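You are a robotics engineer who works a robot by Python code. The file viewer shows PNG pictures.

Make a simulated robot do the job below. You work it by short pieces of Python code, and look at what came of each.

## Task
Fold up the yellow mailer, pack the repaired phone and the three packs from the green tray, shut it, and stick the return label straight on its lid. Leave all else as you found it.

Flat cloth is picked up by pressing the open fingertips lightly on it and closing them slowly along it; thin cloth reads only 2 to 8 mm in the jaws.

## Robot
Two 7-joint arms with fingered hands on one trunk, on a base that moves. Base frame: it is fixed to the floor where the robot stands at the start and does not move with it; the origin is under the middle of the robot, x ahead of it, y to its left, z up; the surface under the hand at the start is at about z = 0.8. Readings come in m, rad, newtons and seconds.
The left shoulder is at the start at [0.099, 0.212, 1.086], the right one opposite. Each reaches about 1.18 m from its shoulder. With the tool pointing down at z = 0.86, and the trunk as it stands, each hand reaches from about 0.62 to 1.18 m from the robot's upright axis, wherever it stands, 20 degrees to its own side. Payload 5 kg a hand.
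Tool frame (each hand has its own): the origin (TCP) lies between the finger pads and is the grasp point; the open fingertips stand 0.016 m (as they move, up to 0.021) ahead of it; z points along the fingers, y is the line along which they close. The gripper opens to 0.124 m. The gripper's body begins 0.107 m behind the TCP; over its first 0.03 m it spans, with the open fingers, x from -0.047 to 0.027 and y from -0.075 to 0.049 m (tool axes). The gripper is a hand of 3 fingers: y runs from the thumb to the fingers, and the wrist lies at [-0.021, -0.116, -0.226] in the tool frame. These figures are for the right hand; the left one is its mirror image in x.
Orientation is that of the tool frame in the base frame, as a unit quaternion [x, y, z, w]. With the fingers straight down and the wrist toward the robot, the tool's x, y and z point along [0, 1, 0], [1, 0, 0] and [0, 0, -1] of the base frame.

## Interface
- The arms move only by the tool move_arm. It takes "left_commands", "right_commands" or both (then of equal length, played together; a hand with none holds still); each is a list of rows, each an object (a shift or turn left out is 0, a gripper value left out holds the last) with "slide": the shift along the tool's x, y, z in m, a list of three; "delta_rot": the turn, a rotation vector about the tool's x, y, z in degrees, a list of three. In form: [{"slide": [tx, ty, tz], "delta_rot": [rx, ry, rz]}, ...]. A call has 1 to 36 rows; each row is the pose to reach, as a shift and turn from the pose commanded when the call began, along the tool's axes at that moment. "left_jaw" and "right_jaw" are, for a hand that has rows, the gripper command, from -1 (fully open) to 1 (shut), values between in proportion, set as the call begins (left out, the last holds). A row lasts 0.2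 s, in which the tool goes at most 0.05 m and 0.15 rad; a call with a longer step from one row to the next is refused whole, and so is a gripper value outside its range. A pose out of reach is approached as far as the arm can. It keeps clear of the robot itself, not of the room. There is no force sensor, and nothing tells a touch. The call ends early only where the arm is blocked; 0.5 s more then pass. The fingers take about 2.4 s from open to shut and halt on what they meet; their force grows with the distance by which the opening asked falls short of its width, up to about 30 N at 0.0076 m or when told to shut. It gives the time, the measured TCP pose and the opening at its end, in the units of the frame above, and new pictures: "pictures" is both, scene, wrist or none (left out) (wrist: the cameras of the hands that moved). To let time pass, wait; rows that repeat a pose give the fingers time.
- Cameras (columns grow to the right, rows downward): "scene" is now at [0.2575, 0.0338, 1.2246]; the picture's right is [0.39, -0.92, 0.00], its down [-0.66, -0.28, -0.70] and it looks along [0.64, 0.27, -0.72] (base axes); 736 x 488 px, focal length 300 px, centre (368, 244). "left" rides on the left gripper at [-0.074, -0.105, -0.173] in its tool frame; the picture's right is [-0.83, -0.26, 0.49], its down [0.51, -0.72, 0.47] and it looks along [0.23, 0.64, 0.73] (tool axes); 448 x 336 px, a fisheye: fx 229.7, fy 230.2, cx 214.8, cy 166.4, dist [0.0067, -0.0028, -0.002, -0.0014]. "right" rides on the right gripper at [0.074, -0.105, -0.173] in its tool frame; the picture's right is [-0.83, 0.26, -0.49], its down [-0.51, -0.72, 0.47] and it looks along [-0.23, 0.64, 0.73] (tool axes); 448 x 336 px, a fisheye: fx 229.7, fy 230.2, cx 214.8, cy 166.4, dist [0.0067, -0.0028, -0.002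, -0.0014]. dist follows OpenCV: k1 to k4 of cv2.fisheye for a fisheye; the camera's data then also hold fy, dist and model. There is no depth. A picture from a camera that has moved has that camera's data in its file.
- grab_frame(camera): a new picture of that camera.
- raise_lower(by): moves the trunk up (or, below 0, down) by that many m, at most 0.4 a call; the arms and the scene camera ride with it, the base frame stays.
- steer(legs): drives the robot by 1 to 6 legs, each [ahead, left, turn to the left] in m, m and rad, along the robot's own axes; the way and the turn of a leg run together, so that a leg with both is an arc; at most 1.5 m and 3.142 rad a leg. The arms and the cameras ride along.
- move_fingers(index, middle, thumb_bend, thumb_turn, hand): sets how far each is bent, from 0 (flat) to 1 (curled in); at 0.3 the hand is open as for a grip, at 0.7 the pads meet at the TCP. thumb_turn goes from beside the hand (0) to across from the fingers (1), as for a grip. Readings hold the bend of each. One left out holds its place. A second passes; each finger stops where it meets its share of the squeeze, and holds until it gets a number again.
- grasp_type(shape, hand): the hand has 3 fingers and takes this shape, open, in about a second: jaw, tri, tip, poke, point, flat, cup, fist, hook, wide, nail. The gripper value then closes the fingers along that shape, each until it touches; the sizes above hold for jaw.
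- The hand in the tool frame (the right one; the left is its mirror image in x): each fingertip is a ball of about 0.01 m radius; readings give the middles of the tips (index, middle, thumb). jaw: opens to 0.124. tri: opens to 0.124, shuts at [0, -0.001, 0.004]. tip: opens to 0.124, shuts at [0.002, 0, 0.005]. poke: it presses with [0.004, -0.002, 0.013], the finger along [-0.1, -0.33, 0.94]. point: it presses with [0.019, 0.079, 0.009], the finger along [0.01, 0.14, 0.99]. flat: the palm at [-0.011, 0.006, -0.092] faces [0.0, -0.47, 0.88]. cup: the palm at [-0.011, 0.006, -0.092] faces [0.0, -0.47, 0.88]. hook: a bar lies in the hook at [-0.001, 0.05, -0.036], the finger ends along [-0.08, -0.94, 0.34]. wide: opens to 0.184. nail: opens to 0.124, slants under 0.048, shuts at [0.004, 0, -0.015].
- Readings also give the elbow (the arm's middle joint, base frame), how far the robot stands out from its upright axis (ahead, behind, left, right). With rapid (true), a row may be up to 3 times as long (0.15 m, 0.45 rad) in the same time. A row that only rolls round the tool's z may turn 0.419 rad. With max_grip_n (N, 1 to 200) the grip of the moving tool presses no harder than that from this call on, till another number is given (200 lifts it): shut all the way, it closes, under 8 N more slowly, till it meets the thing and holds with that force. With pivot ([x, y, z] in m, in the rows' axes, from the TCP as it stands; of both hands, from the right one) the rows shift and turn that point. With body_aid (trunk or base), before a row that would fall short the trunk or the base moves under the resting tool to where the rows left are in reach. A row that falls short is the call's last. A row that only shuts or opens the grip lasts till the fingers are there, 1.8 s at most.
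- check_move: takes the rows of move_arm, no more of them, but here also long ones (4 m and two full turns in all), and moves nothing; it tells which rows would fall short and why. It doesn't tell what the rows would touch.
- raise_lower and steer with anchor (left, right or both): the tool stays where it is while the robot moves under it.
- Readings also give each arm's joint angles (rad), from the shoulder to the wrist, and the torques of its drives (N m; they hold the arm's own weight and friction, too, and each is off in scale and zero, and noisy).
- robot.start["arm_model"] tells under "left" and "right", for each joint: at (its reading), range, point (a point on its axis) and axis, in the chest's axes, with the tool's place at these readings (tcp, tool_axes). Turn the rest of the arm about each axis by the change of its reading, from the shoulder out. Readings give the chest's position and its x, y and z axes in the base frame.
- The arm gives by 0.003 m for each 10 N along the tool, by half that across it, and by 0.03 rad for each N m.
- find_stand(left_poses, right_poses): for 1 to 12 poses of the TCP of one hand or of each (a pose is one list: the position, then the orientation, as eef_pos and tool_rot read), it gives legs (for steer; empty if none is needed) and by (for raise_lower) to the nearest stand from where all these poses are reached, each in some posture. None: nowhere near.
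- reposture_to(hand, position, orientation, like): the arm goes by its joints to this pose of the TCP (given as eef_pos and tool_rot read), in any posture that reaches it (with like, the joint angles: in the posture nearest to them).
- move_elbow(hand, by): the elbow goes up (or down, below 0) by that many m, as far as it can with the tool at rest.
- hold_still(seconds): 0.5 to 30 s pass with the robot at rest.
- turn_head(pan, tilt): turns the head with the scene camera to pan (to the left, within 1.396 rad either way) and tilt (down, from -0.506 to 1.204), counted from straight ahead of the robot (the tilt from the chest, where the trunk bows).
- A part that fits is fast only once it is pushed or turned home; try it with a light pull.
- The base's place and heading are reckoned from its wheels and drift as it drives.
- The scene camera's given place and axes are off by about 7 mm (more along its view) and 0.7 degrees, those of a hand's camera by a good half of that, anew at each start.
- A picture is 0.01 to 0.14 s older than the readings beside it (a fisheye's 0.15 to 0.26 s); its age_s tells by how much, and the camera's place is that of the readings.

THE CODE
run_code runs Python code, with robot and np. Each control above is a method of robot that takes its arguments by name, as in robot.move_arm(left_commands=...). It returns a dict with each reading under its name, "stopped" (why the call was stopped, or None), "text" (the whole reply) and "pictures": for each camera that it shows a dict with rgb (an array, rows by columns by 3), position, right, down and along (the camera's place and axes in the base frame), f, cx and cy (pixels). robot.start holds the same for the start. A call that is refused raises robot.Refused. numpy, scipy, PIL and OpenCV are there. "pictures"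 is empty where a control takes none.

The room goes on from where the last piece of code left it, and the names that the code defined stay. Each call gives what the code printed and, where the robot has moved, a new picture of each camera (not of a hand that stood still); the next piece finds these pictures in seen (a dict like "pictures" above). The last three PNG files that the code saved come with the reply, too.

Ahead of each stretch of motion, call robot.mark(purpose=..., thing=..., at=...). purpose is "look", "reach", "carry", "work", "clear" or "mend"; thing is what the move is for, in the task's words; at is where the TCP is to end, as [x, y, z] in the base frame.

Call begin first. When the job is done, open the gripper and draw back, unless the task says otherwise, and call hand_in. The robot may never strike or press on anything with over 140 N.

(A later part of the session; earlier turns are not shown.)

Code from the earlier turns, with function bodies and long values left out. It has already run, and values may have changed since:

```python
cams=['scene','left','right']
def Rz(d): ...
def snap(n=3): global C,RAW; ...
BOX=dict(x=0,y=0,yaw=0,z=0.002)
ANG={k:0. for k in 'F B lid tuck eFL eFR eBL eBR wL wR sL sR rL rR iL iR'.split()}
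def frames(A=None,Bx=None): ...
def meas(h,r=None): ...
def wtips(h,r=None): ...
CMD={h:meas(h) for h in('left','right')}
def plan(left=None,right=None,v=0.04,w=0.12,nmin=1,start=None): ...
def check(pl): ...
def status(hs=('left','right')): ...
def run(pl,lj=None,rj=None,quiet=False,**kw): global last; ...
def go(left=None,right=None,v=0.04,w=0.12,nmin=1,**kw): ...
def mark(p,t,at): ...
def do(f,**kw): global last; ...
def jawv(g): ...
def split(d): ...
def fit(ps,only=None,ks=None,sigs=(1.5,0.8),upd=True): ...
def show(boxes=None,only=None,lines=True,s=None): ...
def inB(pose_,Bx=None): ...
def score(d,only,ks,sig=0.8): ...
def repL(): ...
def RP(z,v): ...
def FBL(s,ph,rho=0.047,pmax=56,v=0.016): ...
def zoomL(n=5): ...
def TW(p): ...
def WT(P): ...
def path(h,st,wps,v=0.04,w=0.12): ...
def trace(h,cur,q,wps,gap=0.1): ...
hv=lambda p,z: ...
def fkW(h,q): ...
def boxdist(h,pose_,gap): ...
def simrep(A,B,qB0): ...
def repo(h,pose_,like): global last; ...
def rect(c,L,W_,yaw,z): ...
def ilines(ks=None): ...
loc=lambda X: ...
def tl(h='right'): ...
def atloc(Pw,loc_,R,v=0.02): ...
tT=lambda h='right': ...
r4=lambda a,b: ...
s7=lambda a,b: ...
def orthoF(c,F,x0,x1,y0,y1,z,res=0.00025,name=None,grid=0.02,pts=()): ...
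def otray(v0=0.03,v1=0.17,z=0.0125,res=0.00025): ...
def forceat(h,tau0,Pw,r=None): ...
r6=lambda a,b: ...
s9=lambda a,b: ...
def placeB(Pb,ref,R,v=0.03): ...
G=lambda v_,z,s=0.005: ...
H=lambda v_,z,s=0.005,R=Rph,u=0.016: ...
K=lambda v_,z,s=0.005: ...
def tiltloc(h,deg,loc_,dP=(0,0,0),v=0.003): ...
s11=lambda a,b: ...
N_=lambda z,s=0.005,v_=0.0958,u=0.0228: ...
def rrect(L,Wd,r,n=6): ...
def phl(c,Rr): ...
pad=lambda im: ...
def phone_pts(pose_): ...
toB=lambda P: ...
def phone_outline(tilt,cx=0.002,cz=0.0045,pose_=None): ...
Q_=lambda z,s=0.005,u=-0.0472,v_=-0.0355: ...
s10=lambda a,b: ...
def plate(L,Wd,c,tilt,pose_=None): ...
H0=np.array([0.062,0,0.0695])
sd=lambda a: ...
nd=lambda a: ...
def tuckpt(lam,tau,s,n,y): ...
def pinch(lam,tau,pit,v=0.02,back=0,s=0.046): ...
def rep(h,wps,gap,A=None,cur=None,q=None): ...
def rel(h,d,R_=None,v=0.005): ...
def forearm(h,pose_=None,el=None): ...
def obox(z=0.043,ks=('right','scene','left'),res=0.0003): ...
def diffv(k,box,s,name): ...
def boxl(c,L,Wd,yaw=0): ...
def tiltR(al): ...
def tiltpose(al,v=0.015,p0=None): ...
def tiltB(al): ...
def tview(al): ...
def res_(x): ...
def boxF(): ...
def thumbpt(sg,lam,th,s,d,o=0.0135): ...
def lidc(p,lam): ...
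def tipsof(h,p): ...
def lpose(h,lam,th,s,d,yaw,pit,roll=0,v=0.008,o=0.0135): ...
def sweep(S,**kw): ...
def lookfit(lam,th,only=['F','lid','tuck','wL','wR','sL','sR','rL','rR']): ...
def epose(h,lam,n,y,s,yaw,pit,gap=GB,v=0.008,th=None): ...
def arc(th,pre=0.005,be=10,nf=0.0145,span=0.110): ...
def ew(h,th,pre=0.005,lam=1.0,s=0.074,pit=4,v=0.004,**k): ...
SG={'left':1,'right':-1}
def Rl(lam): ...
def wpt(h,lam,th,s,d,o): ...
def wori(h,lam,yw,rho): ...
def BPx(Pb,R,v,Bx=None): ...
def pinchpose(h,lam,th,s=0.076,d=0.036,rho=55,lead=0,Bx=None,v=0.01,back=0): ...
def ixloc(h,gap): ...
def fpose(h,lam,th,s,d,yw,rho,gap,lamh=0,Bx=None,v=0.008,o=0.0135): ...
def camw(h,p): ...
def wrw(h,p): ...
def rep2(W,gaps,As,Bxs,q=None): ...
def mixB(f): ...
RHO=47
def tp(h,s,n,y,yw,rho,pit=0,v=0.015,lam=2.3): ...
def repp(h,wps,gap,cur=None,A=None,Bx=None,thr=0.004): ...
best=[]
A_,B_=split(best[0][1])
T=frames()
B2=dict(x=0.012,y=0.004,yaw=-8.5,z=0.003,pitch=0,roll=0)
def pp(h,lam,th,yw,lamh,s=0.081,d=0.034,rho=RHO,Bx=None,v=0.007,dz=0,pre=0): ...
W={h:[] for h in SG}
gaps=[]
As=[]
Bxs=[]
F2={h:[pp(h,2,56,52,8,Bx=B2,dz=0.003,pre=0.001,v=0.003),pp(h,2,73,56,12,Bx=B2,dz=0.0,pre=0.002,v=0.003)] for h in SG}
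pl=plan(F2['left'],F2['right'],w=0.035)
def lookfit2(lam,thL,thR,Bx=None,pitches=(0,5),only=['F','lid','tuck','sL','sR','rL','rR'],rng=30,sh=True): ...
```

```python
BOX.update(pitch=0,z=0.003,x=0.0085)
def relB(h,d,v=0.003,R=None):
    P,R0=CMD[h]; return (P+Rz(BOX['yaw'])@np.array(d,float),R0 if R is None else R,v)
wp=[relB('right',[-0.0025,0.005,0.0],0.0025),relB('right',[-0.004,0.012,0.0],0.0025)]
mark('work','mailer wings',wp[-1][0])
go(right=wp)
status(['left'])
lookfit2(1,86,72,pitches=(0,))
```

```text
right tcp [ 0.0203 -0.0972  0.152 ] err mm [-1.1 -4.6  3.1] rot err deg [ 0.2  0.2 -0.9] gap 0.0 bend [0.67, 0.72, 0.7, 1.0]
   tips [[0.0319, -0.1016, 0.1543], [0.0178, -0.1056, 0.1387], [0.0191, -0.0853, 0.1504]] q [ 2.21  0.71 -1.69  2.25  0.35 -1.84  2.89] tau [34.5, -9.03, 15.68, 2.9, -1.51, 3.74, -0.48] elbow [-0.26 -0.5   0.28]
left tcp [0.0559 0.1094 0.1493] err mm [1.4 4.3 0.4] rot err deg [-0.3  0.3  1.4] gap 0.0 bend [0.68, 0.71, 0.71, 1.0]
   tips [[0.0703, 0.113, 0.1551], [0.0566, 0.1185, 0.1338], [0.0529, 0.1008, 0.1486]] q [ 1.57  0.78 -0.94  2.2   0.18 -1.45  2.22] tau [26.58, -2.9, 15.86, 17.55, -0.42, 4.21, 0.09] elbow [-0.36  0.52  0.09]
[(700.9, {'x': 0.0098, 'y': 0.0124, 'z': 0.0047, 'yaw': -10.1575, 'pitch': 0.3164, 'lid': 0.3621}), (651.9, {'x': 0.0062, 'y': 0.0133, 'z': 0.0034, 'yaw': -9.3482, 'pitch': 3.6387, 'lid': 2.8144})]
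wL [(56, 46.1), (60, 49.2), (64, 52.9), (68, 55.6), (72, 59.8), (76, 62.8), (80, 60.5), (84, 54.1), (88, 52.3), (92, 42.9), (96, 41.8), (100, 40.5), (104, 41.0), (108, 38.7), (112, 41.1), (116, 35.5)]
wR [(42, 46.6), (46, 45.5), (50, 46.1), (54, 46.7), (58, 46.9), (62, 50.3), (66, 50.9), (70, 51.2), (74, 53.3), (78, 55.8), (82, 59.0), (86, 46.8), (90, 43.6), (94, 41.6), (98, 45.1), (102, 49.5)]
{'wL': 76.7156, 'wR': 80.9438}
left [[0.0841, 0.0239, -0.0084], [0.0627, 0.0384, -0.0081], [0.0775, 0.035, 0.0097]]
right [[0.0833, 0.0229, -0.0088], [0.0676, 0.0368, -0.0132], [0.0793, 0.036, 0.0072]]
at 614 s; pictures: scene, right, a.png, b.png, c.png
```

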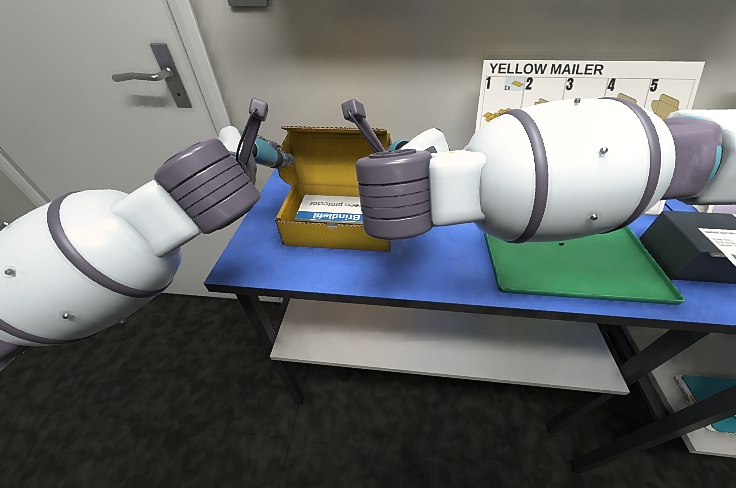

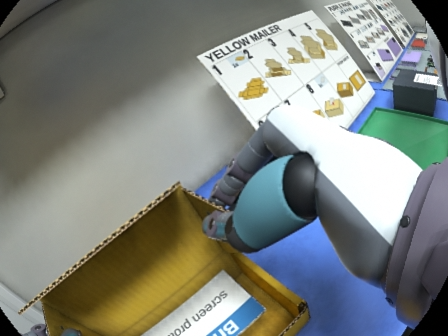

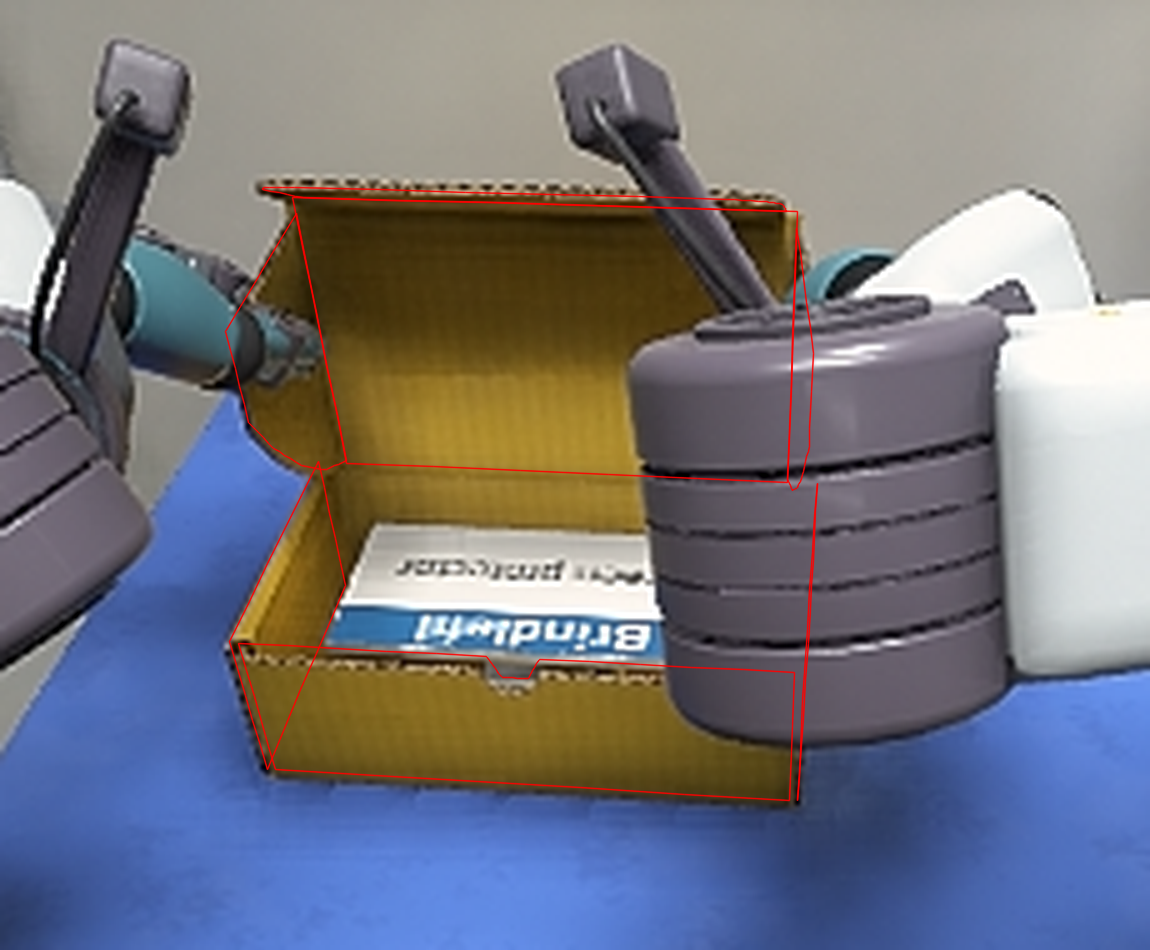

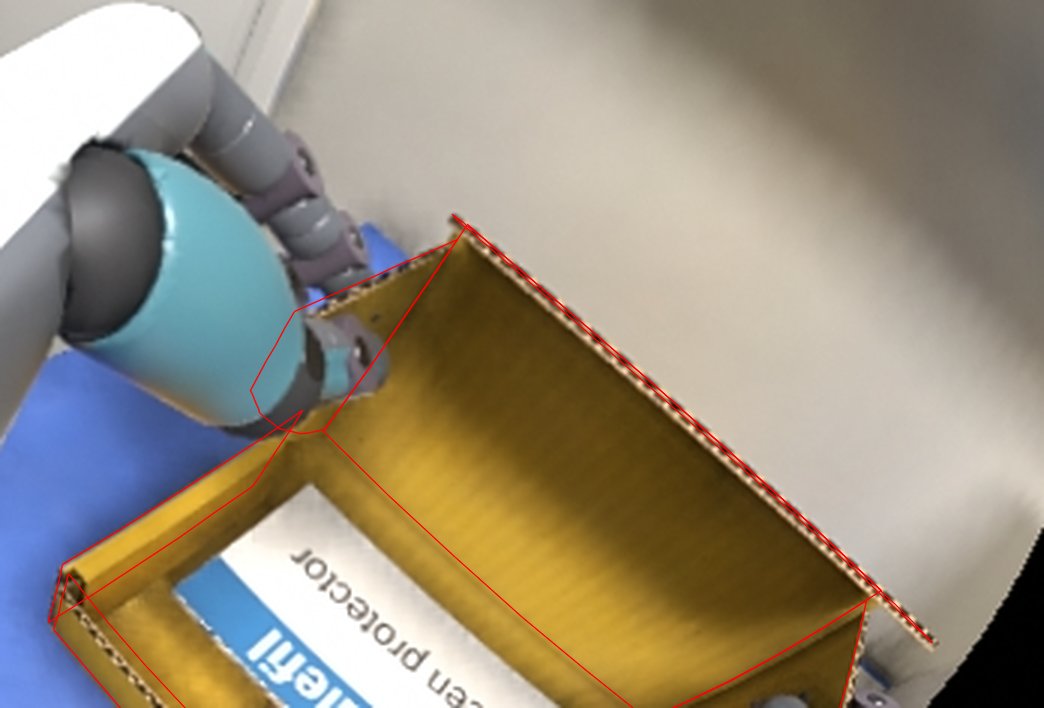

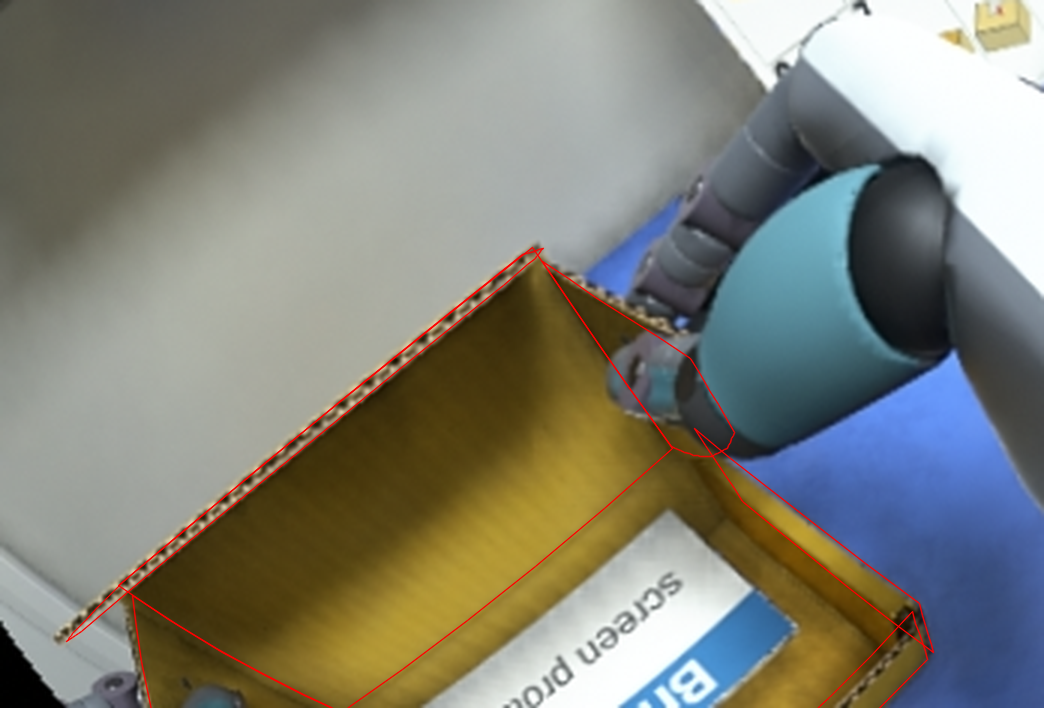

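```python
BOX.update(x=0.0092,y=0.0135,yaw=-10.3,pitch=0,z=0.003); ANG.update(lid=0.5)
GF=0.026
def fp(h,lam,th,yw,lamh,s=0.084,d=0.024,gap=GF,pre=0.002,dz=0,dx=0,v=0.004,rho=RHO):
    R=wori(h,lamh,yw,rho); return BPx(wpt(h,lam,th,s,d,0.0115)+[dx,-SG[h]*pre,dz]-R@ixloc(h,gap),R,v)
F3={h:[fp(h,0.5,82,52,10,v=0.005),fp(h,0.5,101,49,8,v=0.003)] for h in SG}
for h in SG: print(h,toB(CMD[h][0]),[toB(p[0]) for p in F3[h]])
W={h:[F3[h][-1]] for h in SG}; gaps=[GF]; As=[dict(lid=0.5,wL=101,wR=101)]
for lam,yw,lh in((20,47,7),(35,45,6),(50,43,6)):
    for h in SG: W[h].append(fp(h,lam,101,yw,lh))
    gaps.append(GF); As.append(dict(lid=lam,wL=101,wR=101))
rep2(W,gaps,As,[None]*4)
mark('work','mailer wings',F3['right'][-1][0])
go(left=F3['left'],right=F3['right'],w=0.05,lj=jawv(GF),rj=jawv(GF))
lookfit2(1,100,100,pitches=(0,))
```

```text
left [0.0282 0.0982 0.1489] [array([0.0183, 0.0964, 0.1468]), array([0.0139, 0.0896, 0.1474])]
right [ 0.0309 -0.1022  0.1489] [array([ 0.0183, -0.0964,  0.1468]), array([ 0.0139, -0.0896,  0.1474])]
-- 0 {'lid': 0.5, 'wL': 101, 'wR': 101} hh ('cam', 'cam', 0.083) wrists 0.240 cams 0.120
   l [ 1.59  0.84 -0.93  2.22  0.36 -1.32  2.1 ] 0.0002 [-0.37  0.54  0.11] fa 0.246 po 0.374 ['ix3-wL(out) -2']
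   r [ 2.22  0.72 -1.67  2.27  0.42 -1.77  2.82] 0.0 [-0.26 -0.51  0.29] fa 0.259 po 0.186 ['ix3-wR(out) -2']
-- 1 {'lid': 20, 'wL': 101, 'wR': 101} hh ('cam', 'cam', 0.093) wrists 0.256 cams 0.131
   l [ 1.56  0.89 -0.93  2.27  0.38 -1.29  2.1 ] 0.0 [-0.39  0.56  0.11] fa 0.251 po 0.383 ['ix3-wL(out) -2']
   r [ 2.21  0.74 -1.69  2.33  0.41 -1.77  2.83] 0.0 [-0.27 -0.51  0.29] fa 0.255 po 0.198 ['ix3-wR(out) -2']
-- 2 {'lid': 35, 'wL': 101, 'wR': 101} hh ('cam', 'cam', 0.104) wrists 0.272 cams 0.141
   l [ 1.53  0.93 -0.93  2.3   0.4  -1.25  2.09] 0.0 [-0.41  0.57  0.11] fa 0.249 po 0.388 ['ix3-wL(out) -2']
   r [ 2.19  0.75 -1.7   2.37  0.4  -1.76  2.84] 0.0 [-0.27 -0.52  0.28] fa 0.248 po 0.201 ['ix3-wR(out) -2']
-- 3 {'lid': 50, 'wL': 101, 'wR': 101} hh ('cam', 'cam', 0.115) wrists 0.288 cams 0.152
   l [ 1.49  0.97 -0.94  2.31  0.38 -1.19  2.09] 0.0 [-0.42  0.58  0.11] fa 0.235 po 0.389 ['th2-tuck(in) -1', 'ix3-wL(out) -2', 'md3-sL(out) 4', 'md3-rL(out) 3']
   r [ 2.16  0.76 -1.74  2.39  0.34 -1.74  2.84] 0.0 [-0.27 -0.52  0.27] fa 0.233 po 0.2 ['th2-tuck(in) -1', 'ix3-wR(out) -2', 'md3-sR(out) 4', 'md3-rR(out) 3']
left tcp [0.04   0.0997 0.1463] err mm [ 1.1  0.6 -1.1] rot err deg [-0.4  0.1  0.4] gap 0.0315 bend [0.58, 0.62, 0.61, 1.0]
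   tips [[0.0671, 0.1112, 0.1523], [0.0551, 0.12, 0.1327], [0.0237, 0.0835, 0.1431]] q [ 1.58  0.84 -0.93  2.21  0.35 -1.32  2.11] tau [24.61, 5.98, 17.46, 9.66, -1.02, 1.83, 0.05] elbow [-0.37  0.54  0.11]
right tcp [ 0.0065 -0.078   0.1474] err mm [-0.4 -0.9  0. ] rot err deg [ 0.2  0.2 -0.4] gap 0.0317 bend [0.6, 0.62, 0.61, 1.0]
   tips [[0.0287, -0.097, 0.155], [0.0132, -0.1007, 0.1332], [-0.0035, -0.0563, 0.1441]] q [ 2.21  0.72 -1.67  2.27  0.42 -1.77  2.83] tau [37.88, -2.51, 17.98, 1.79, -2.02, 0.97, -0.14] elbow [-0.26 -0.5   0.29]
[(722.3, {'x': 0.0053, 'y': 0.0151, 'z': 0.0042, 'yaw': -10.7446, 'pitch': -0.0211, 'lid': 1.9998}), (697.6, {'x': 0.0076, 'y': 0.0149, 'z': 0.0025, 'yaw': -10.4541, 'pitch': -0.1829, 'lid': 1.8652})]
wL [(70, 65.0), (74, 67.2), (78, 68.0), (82, 70.0), (86, 74.1), (90, 88.2), (94, 92.9), (98, 106.5), (102, 94.7), (106, 82.4), (110, 79.8), (114, 72.7), (118, 67.2), (122, 67.4), (126, 68.8), (130, 67.5)]
wR [(70, 63.0), (74, 61.9), (78, 60.8), (82, 63.0), (86, 64.2), (90, 70.7), (94, 76.7), (98, 86.3), (102, 84.9), (106, 74.0), (110, 70.2), (114, 69.4), (118, 68.2), (122, 69.6), (126, 64.2), (130, 64.6)]
{'wL': 98.168, 'wR': 99.9911}
left [[0.0821, 0.0155, -0.0123], [0.0628, 0.0284, -0.0205], [0.0738, 0.0578, 0.0174]]
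right [[0.0848, 0.014, -0.0124], [0.0633, 0.0277, -0.0214], [0.0748, 0.0588, 0.0142]]
at 617 s; pictures: scene, right, left, a.png, b.png, c.png
```

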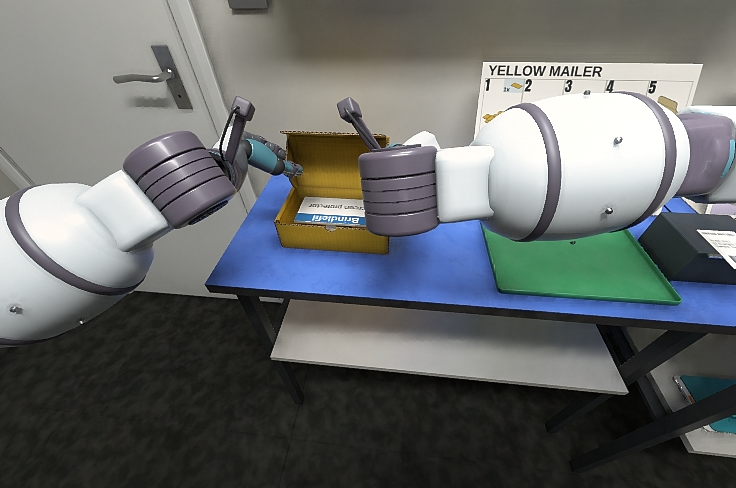

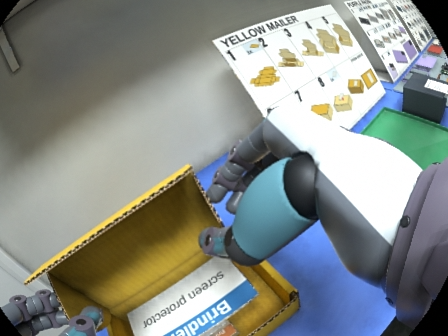

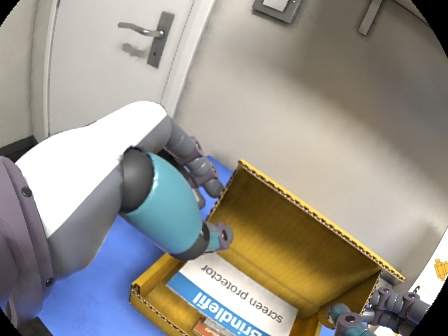

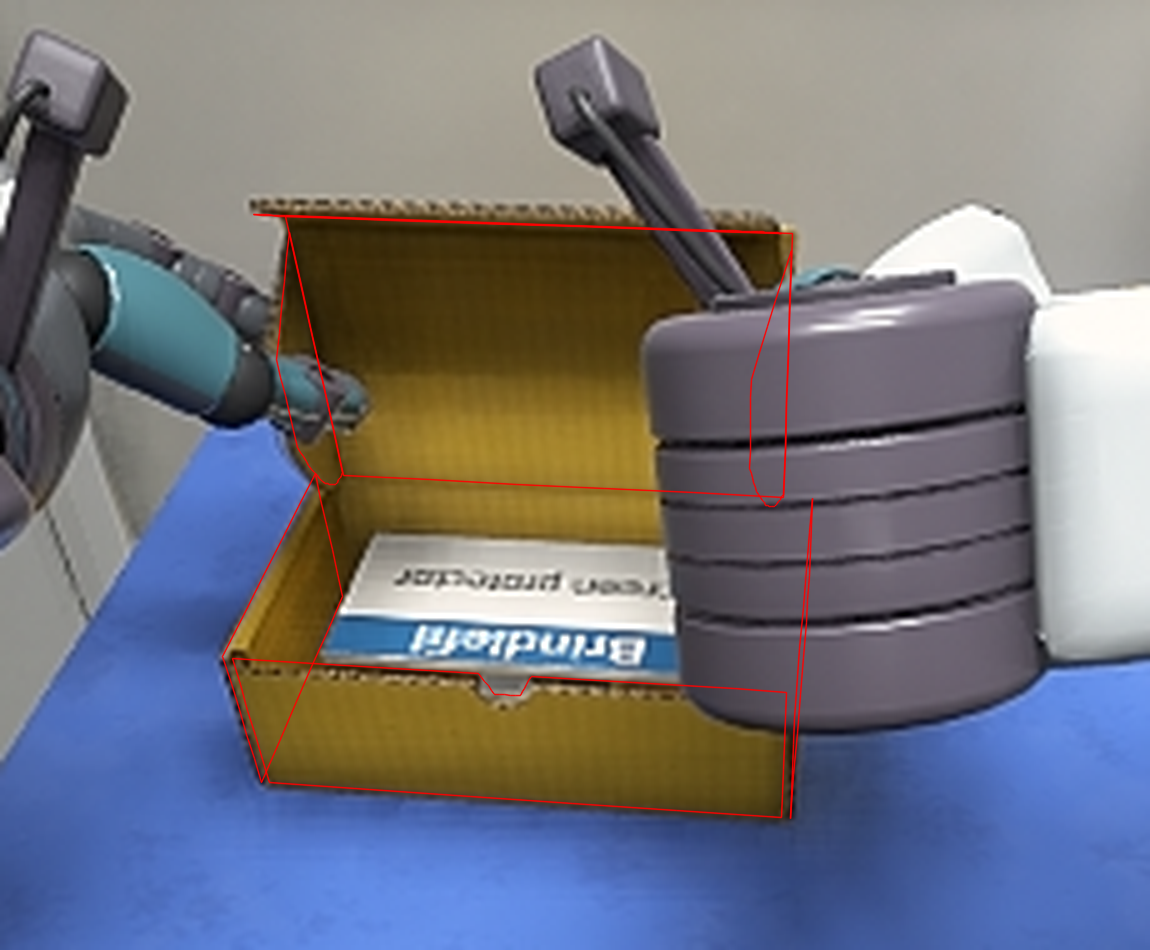

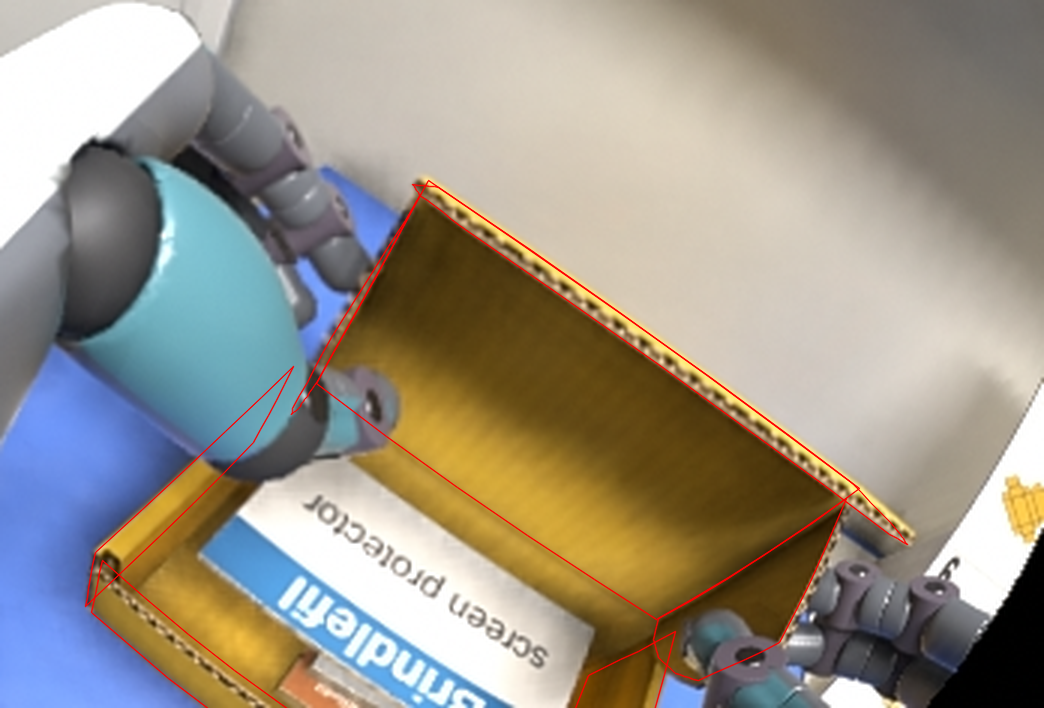

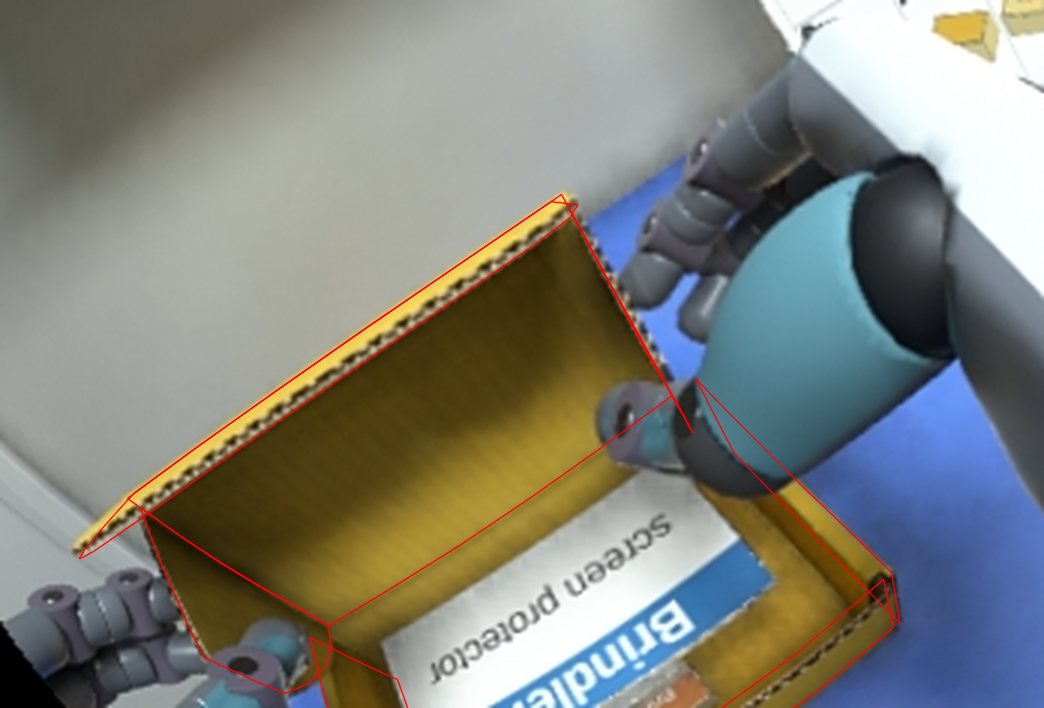

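```python
mark('reach','mailer wings',CMD['right'][0])
do('move_fingers',hand='left',index=0.56,middle=0.72,thumb_bend=0.70)
do('move_fingers',hand='right',index=0.56,middle=0.72,thumb_bend=0.70)
status()
lookfit2(1,96,96,pitches=(0,))
```

```text
left tcp [0.0406 0.0991 0.1479] err mm [ 1.8 -0.   0.5] rot err deg [ 0.1 -0.1  0.5] gap 0.0186 bend [0.57, 0.65, 0.73, 1.0]
   tips [[0.0683, 0.1098, 0.1543], [0.0509, 0.1145, 0.1339], [0.0386, 0.0948, 0.1476]] q [ 1.58  0.84 -0.94  2.21  0.35 -1.32  2.11] tau [24.46, 5.64, 15.86, 10.64, -0.48, 1.88, 0.31] elbow [-0.37  0.54  0.11]
right tcp [ 0.0056 -0.0797  0.1478] err mm [-1.3 -2.6  0.4] rot err deg [-0.3  0.  -0.7] gap 0.0251 bend [0.56, 0.66, 0.73, 1.0]
   tips [[0.0279, -0.102, 0.1538], [0.0088, -0.0968, 0.1338], [0.0031, -0.0713, 0.1451]] q [ 2.21  0.72 -1.67  2.27  0.41 -1.78  2.83] tau [36.82, -4.13, 17.23, 1.42, -1.65, 1.89, -0.09] elbow [-0.26 -0.5   0.29]
[(759.9, {'x': 0.0054, 'y': 0.0135, 'z': 0.0054, 'yaw': -12.7702, 'pitch': 1.8904, 'lid': -0.087}), (750.3, {'x': 0.0056, 'y': 0.0135, 'z': 0.0051, 'yaw': -12.3909, 'pitch': 2.7565, 'lid': 0.5926})]
wL [(66, 55.2), (70, 61.7), (74, 64.1), (78, 71.0), (82, 78.4), (86, 86.2), (90, 79.0), (94, 66.7), (98, 57.5), (102, 54.0), (106, 48.8), (110, 50.9), (114, 52.0), (118, 42.7), (122, 43.2), (126, 44.1)]
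wR [(66, 62.6), (70, 62.5), (74, 61.3), (78, 61.0), (82, 62.3), (86, 70.9), (90, 76.6), (94, 84.6), (98, 75.0), (102, 67.8), (106, 66.2), (110, 62.0), (114, 61.1), (118, 62.4), (122, 63.9), (126, 68.4)]
{'wL': 87.1637, 'wR': 94.9355}
left [[0.0834, 0.0283, -0.0105], [0.0622, 0.0455, -0.0103], [0.0755, 0.0526, 0.012]]
right [[0.0831, 0.0193, -0.0134], [0.0624, 0.0382, -0.0142], [0.0732, 0.0519, 0.0083]]
at 620 s; pictures: scene, left, a.png, b.png, c.png
```

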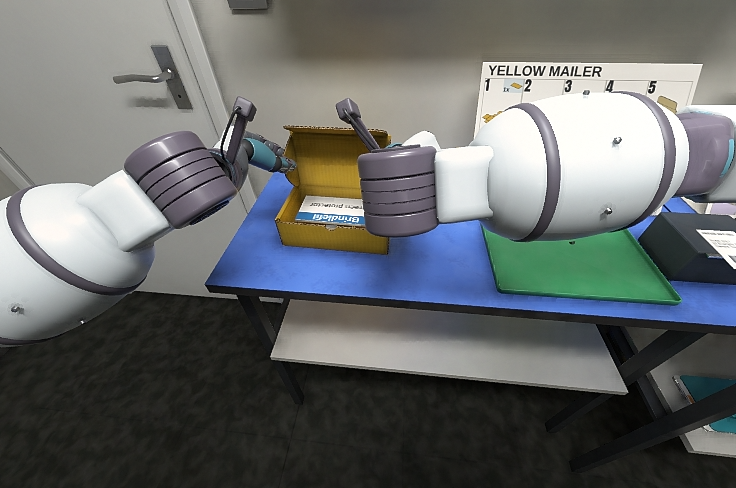

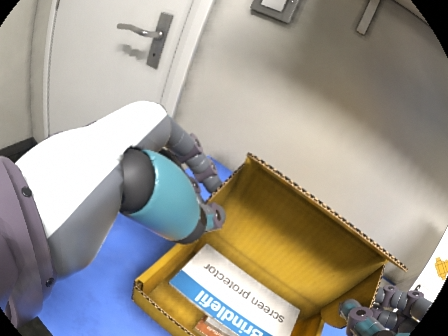

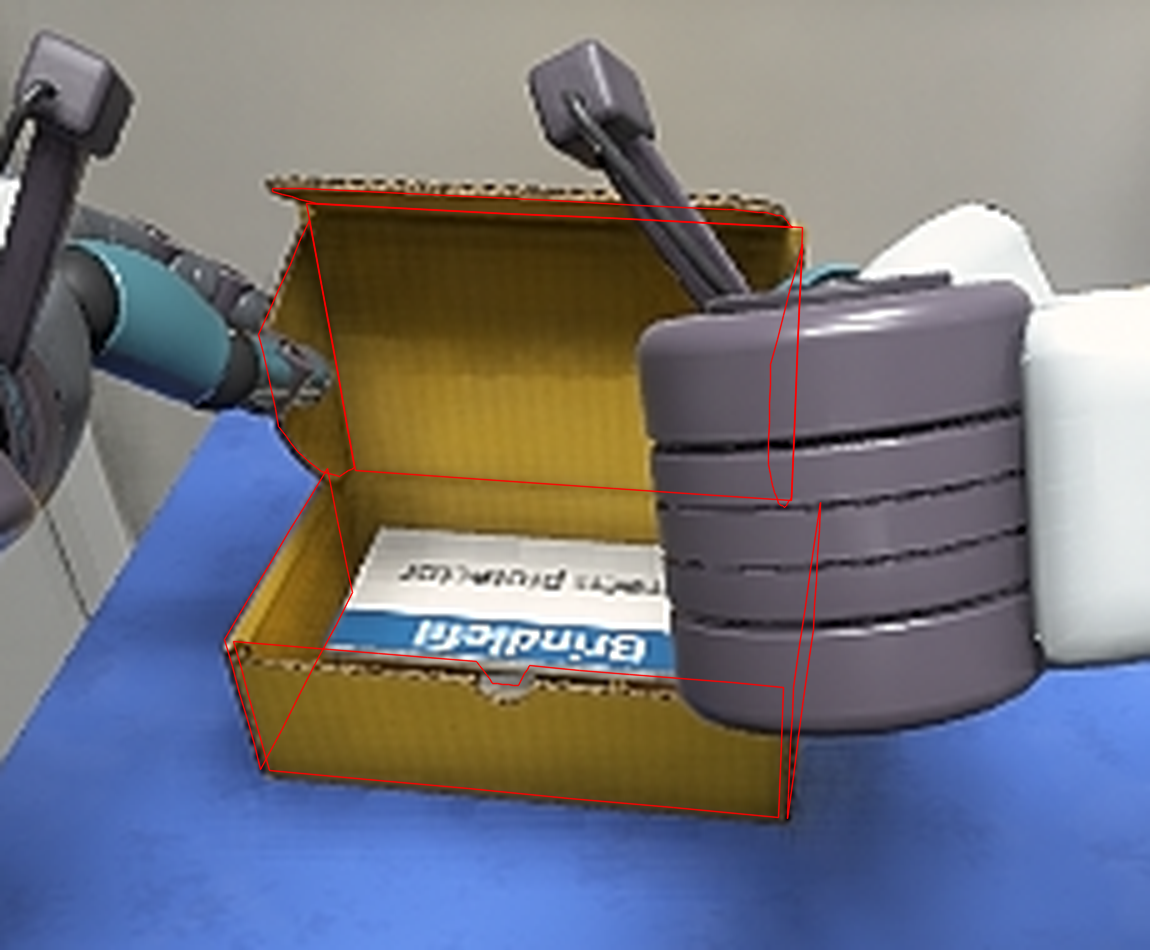

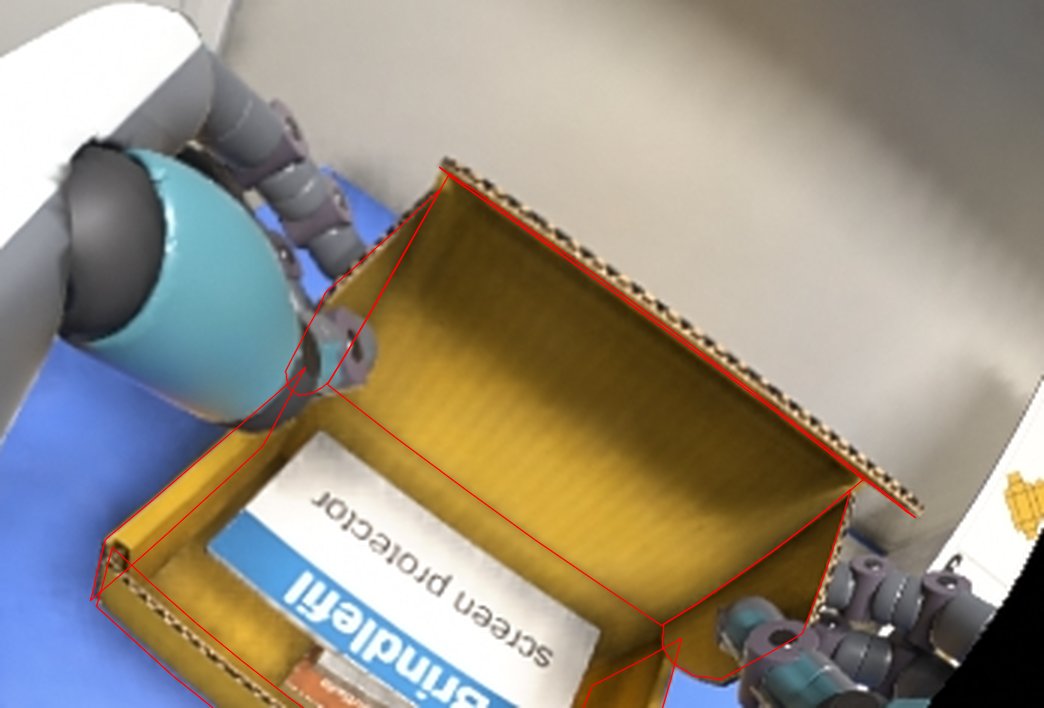

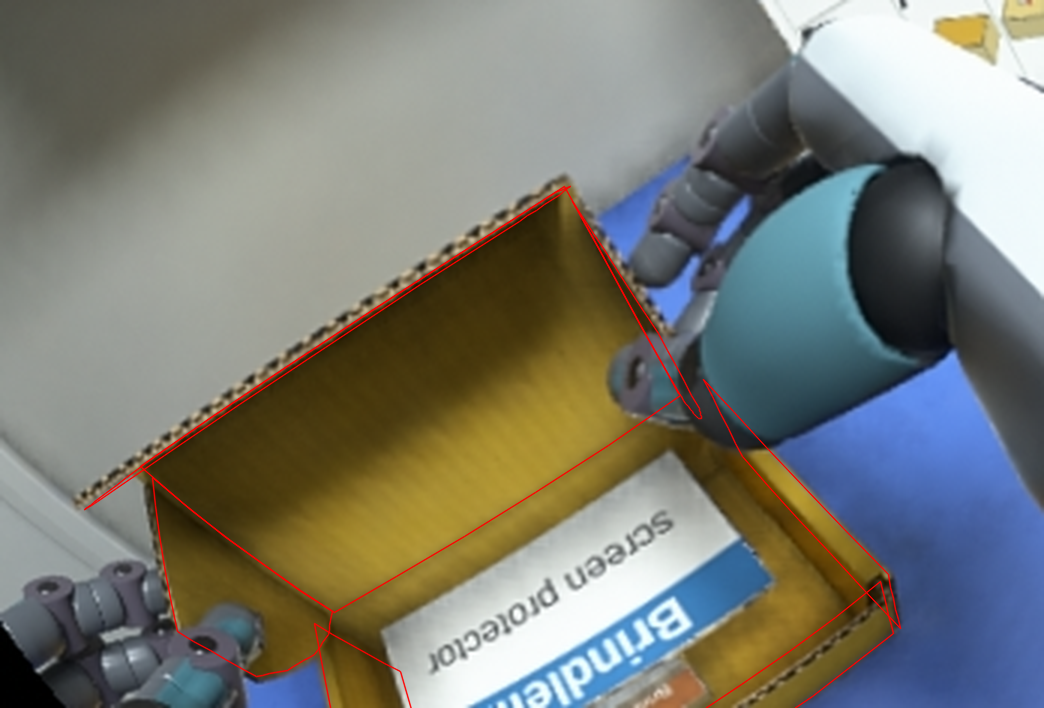

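```python
BOX.update(x=0.0075,y=0.0135,yaw=-12.5,pitch=0,z=0.003)
PC={h:(tl(h)[1]+tl(h)[2])/2 for h in SG}; print(PC)
P0_={h:inB(CMD[h]) for h in SG}
def lidrot(h,dl,dh,dy=0,v=0.005,dz=0,dyaw=0):
    P,R=P0_[h]; c=P+R@PC[h]; c2=H0+Rl(dl)@(c-H0)+[0,-SG[h]*dy,dz]; R2=Rl(dh)@Rz(SG[h]*dyaw)@R
    return BPx(c2-R2@PC[h],R2,v)
DY={'left':0.007,'right':0.003}
W={h:[lidrot(h,dl,dh,DY[h]) for dl,dh in((22,6),(32,9),(42,12))] for h in SG}
rep2(W,[0.008]*3,[dict(lid=l,wL=98,wR=98) for l in(20,30,40)],[None]*3)
G1={h:[lidrot(h,4,1,DY[h]*0.7,v=0.004),lidrot(h,10,3,DY[h]),lidrot(h,16,4.5,DY[h]),lidrot(h,22,6,DY[h])] for h in SG}
mark('work','mailer lid',G1['right'][-1][0])
go(left=G1['left'],right=G1['right'],w=0.05)
lookfit2(18,97,97,pitches=(0,))
```

```text
{'left': array([0.0072, 0.006 , 0.0034]), 'right': array([-0.0081,  0.0032,  0.0037])}
-- 0 {'lid': 20, 'wL': 98, 'wR': 98} hh ('cam', 'cam', 0.073) wrists 0.230 cams 0.110
   l [ 1.47  0.88 -0.95  2.29  0.16 -1.25  2.2 ] 0.0002 [-0.4   0.56  0.09] fa 0.223 po 0.377 ['ix3-wL(in) -7']
   r [ 2.17  0.69 -1.76  2.32  0.24 -1.84  2.89] 0.0001 [-0.25 -0.49  0.27] fa 0.224 po 0.203 ['ix3-wR(out) -7']
-- 1 {'lid': 30, 'wL': 98, 'wR': 98} hh ('cam', 'cam', 0.073) wrists 0.230 cams 0.110
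   l [ 1.42  0.89 -0.96  2.3   0.05 -1.2   2.24] 0.0001 [-0.42  0.56  0.08] fa 0.204 po 0.377 ['ix3-wL(in) -6']
   r [ 2.15  0.68 -1.8   2.33  0.14 -1.88  2.92] 0.0 [-0.25 -0.49  0.26] fa 0.206 po 0.204 ['ix3-wR(out) -7']
-- 2 {'lid': 40, 'wL': 98, 'wR': 98} hh ('cam', 'cam', 0.073) wrists 0.230 cams 0.110
   l [ 1.36  0.9  -0.96  2.3  -0.07 -1.16  2.29] 0.0001 [-0.43  0.56  0.07] fa 0.185 po 0.376 ['ix3-wL(out) -7', 'md3-rL(out) 1', 'md3-iL(out) 2']
   r [ 2.13  0.66 -1.85  2.33  0.05 -1.91  2.95] 0.0 [-0.25 -0.48  0.25] fa 0.188 po 0.203 ['ix3-wR(out) -7', 'md3-rR(out) 5']
left tcp [0.0146 0.0962 0.125 ] err mm [ 0.5 -1.2  0.7] rot err deg [ 0.  -0.1  0.3] gap 0.0131 bend [0.59, 0.72, 0.73, 1.0]
   tips [[0.0397, 0.1054, 0.1334], [0.0144, 0.1058, 0.113], [0.0147, 0.0946, 0.1249]] q [ 1.48  0.88 -0.96  2.28  0.15 -1.25  2.21] tau [22.61, 9.64, 17.19, 9.03, -1.54, 1.27, 0.13] elbow [-0.4   0.55  0.09]
right tcp [-0.0159 -0.0712  0.1307] err mm [-0.1 -2.2  4.2] rot err deg [-0.2 -0.1 -0.6] gap 0.023 bend [0.56, 0.66, 0.73, 1.0]
   tips [[0.0057, -0.0933, 0.1394], [-0.0112, -0.0886, 0.1175], [-0.0169, -0.0653, 0.1301]] q [ 2.07  0.7  -1.64  2.32  0.18 -1.88  2.8 ] tau [32.41, -0.78, 13.08, 3.02, -0.6, 1.14, -0.25] elbow [-0.26 -0.5   0.24]
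[(680.7, {'x': 0.0114, 'y': 0.0219, 'z': -0.0024, 'yaw': -15.2554, 'pitch': 5.447, 'lid': 15.8472}), (667.1, {'x': 0.0065, 'y': 0.0223, 'z': 0.0046, 'yaw': -16.1711, 'pitch': 3.7288, 'lid': 15.3504})]
wL [(67, 66.9), (71, 67.1), (75, 71.5), (79, 71.6), (83, 74.8), (87, 79.3), (91, 79.2), (95, 75.6), (99, 74.0), (103, 81.0), (107, 78.0), (111, 70.4), (115, 67.4), (119, 65.0), (123, 62.5), (127, 57.2)]
wR [(67, 52.7), (71, 57.3), (75, 65.8), (79, 74.1), (83, 78.6), (87, 77.7), (91, 64.1), (95, 65.5), (99, 69.2), (103, 67.6), (107, 65.3), (111, 59.6), (115, 56.7), (119, 54.0), (123, 52.9), (127, 48.8)]
{'wL': 103.0207, 'wR': 84.9631}
left [[0.0852, 0.0496, -0.0032], [0.0693, 0.0779, -0.0034], [0.0805, 0.0753, 0.0082]]
right [[0.0878, 0.0302, -0.0141], [0.0692, 0.0511, -0.0121], [0.0836, 0.0585, 0.0096]]
at 622 s; pictures: scene, right, left, a.png, b.png, c.png
```

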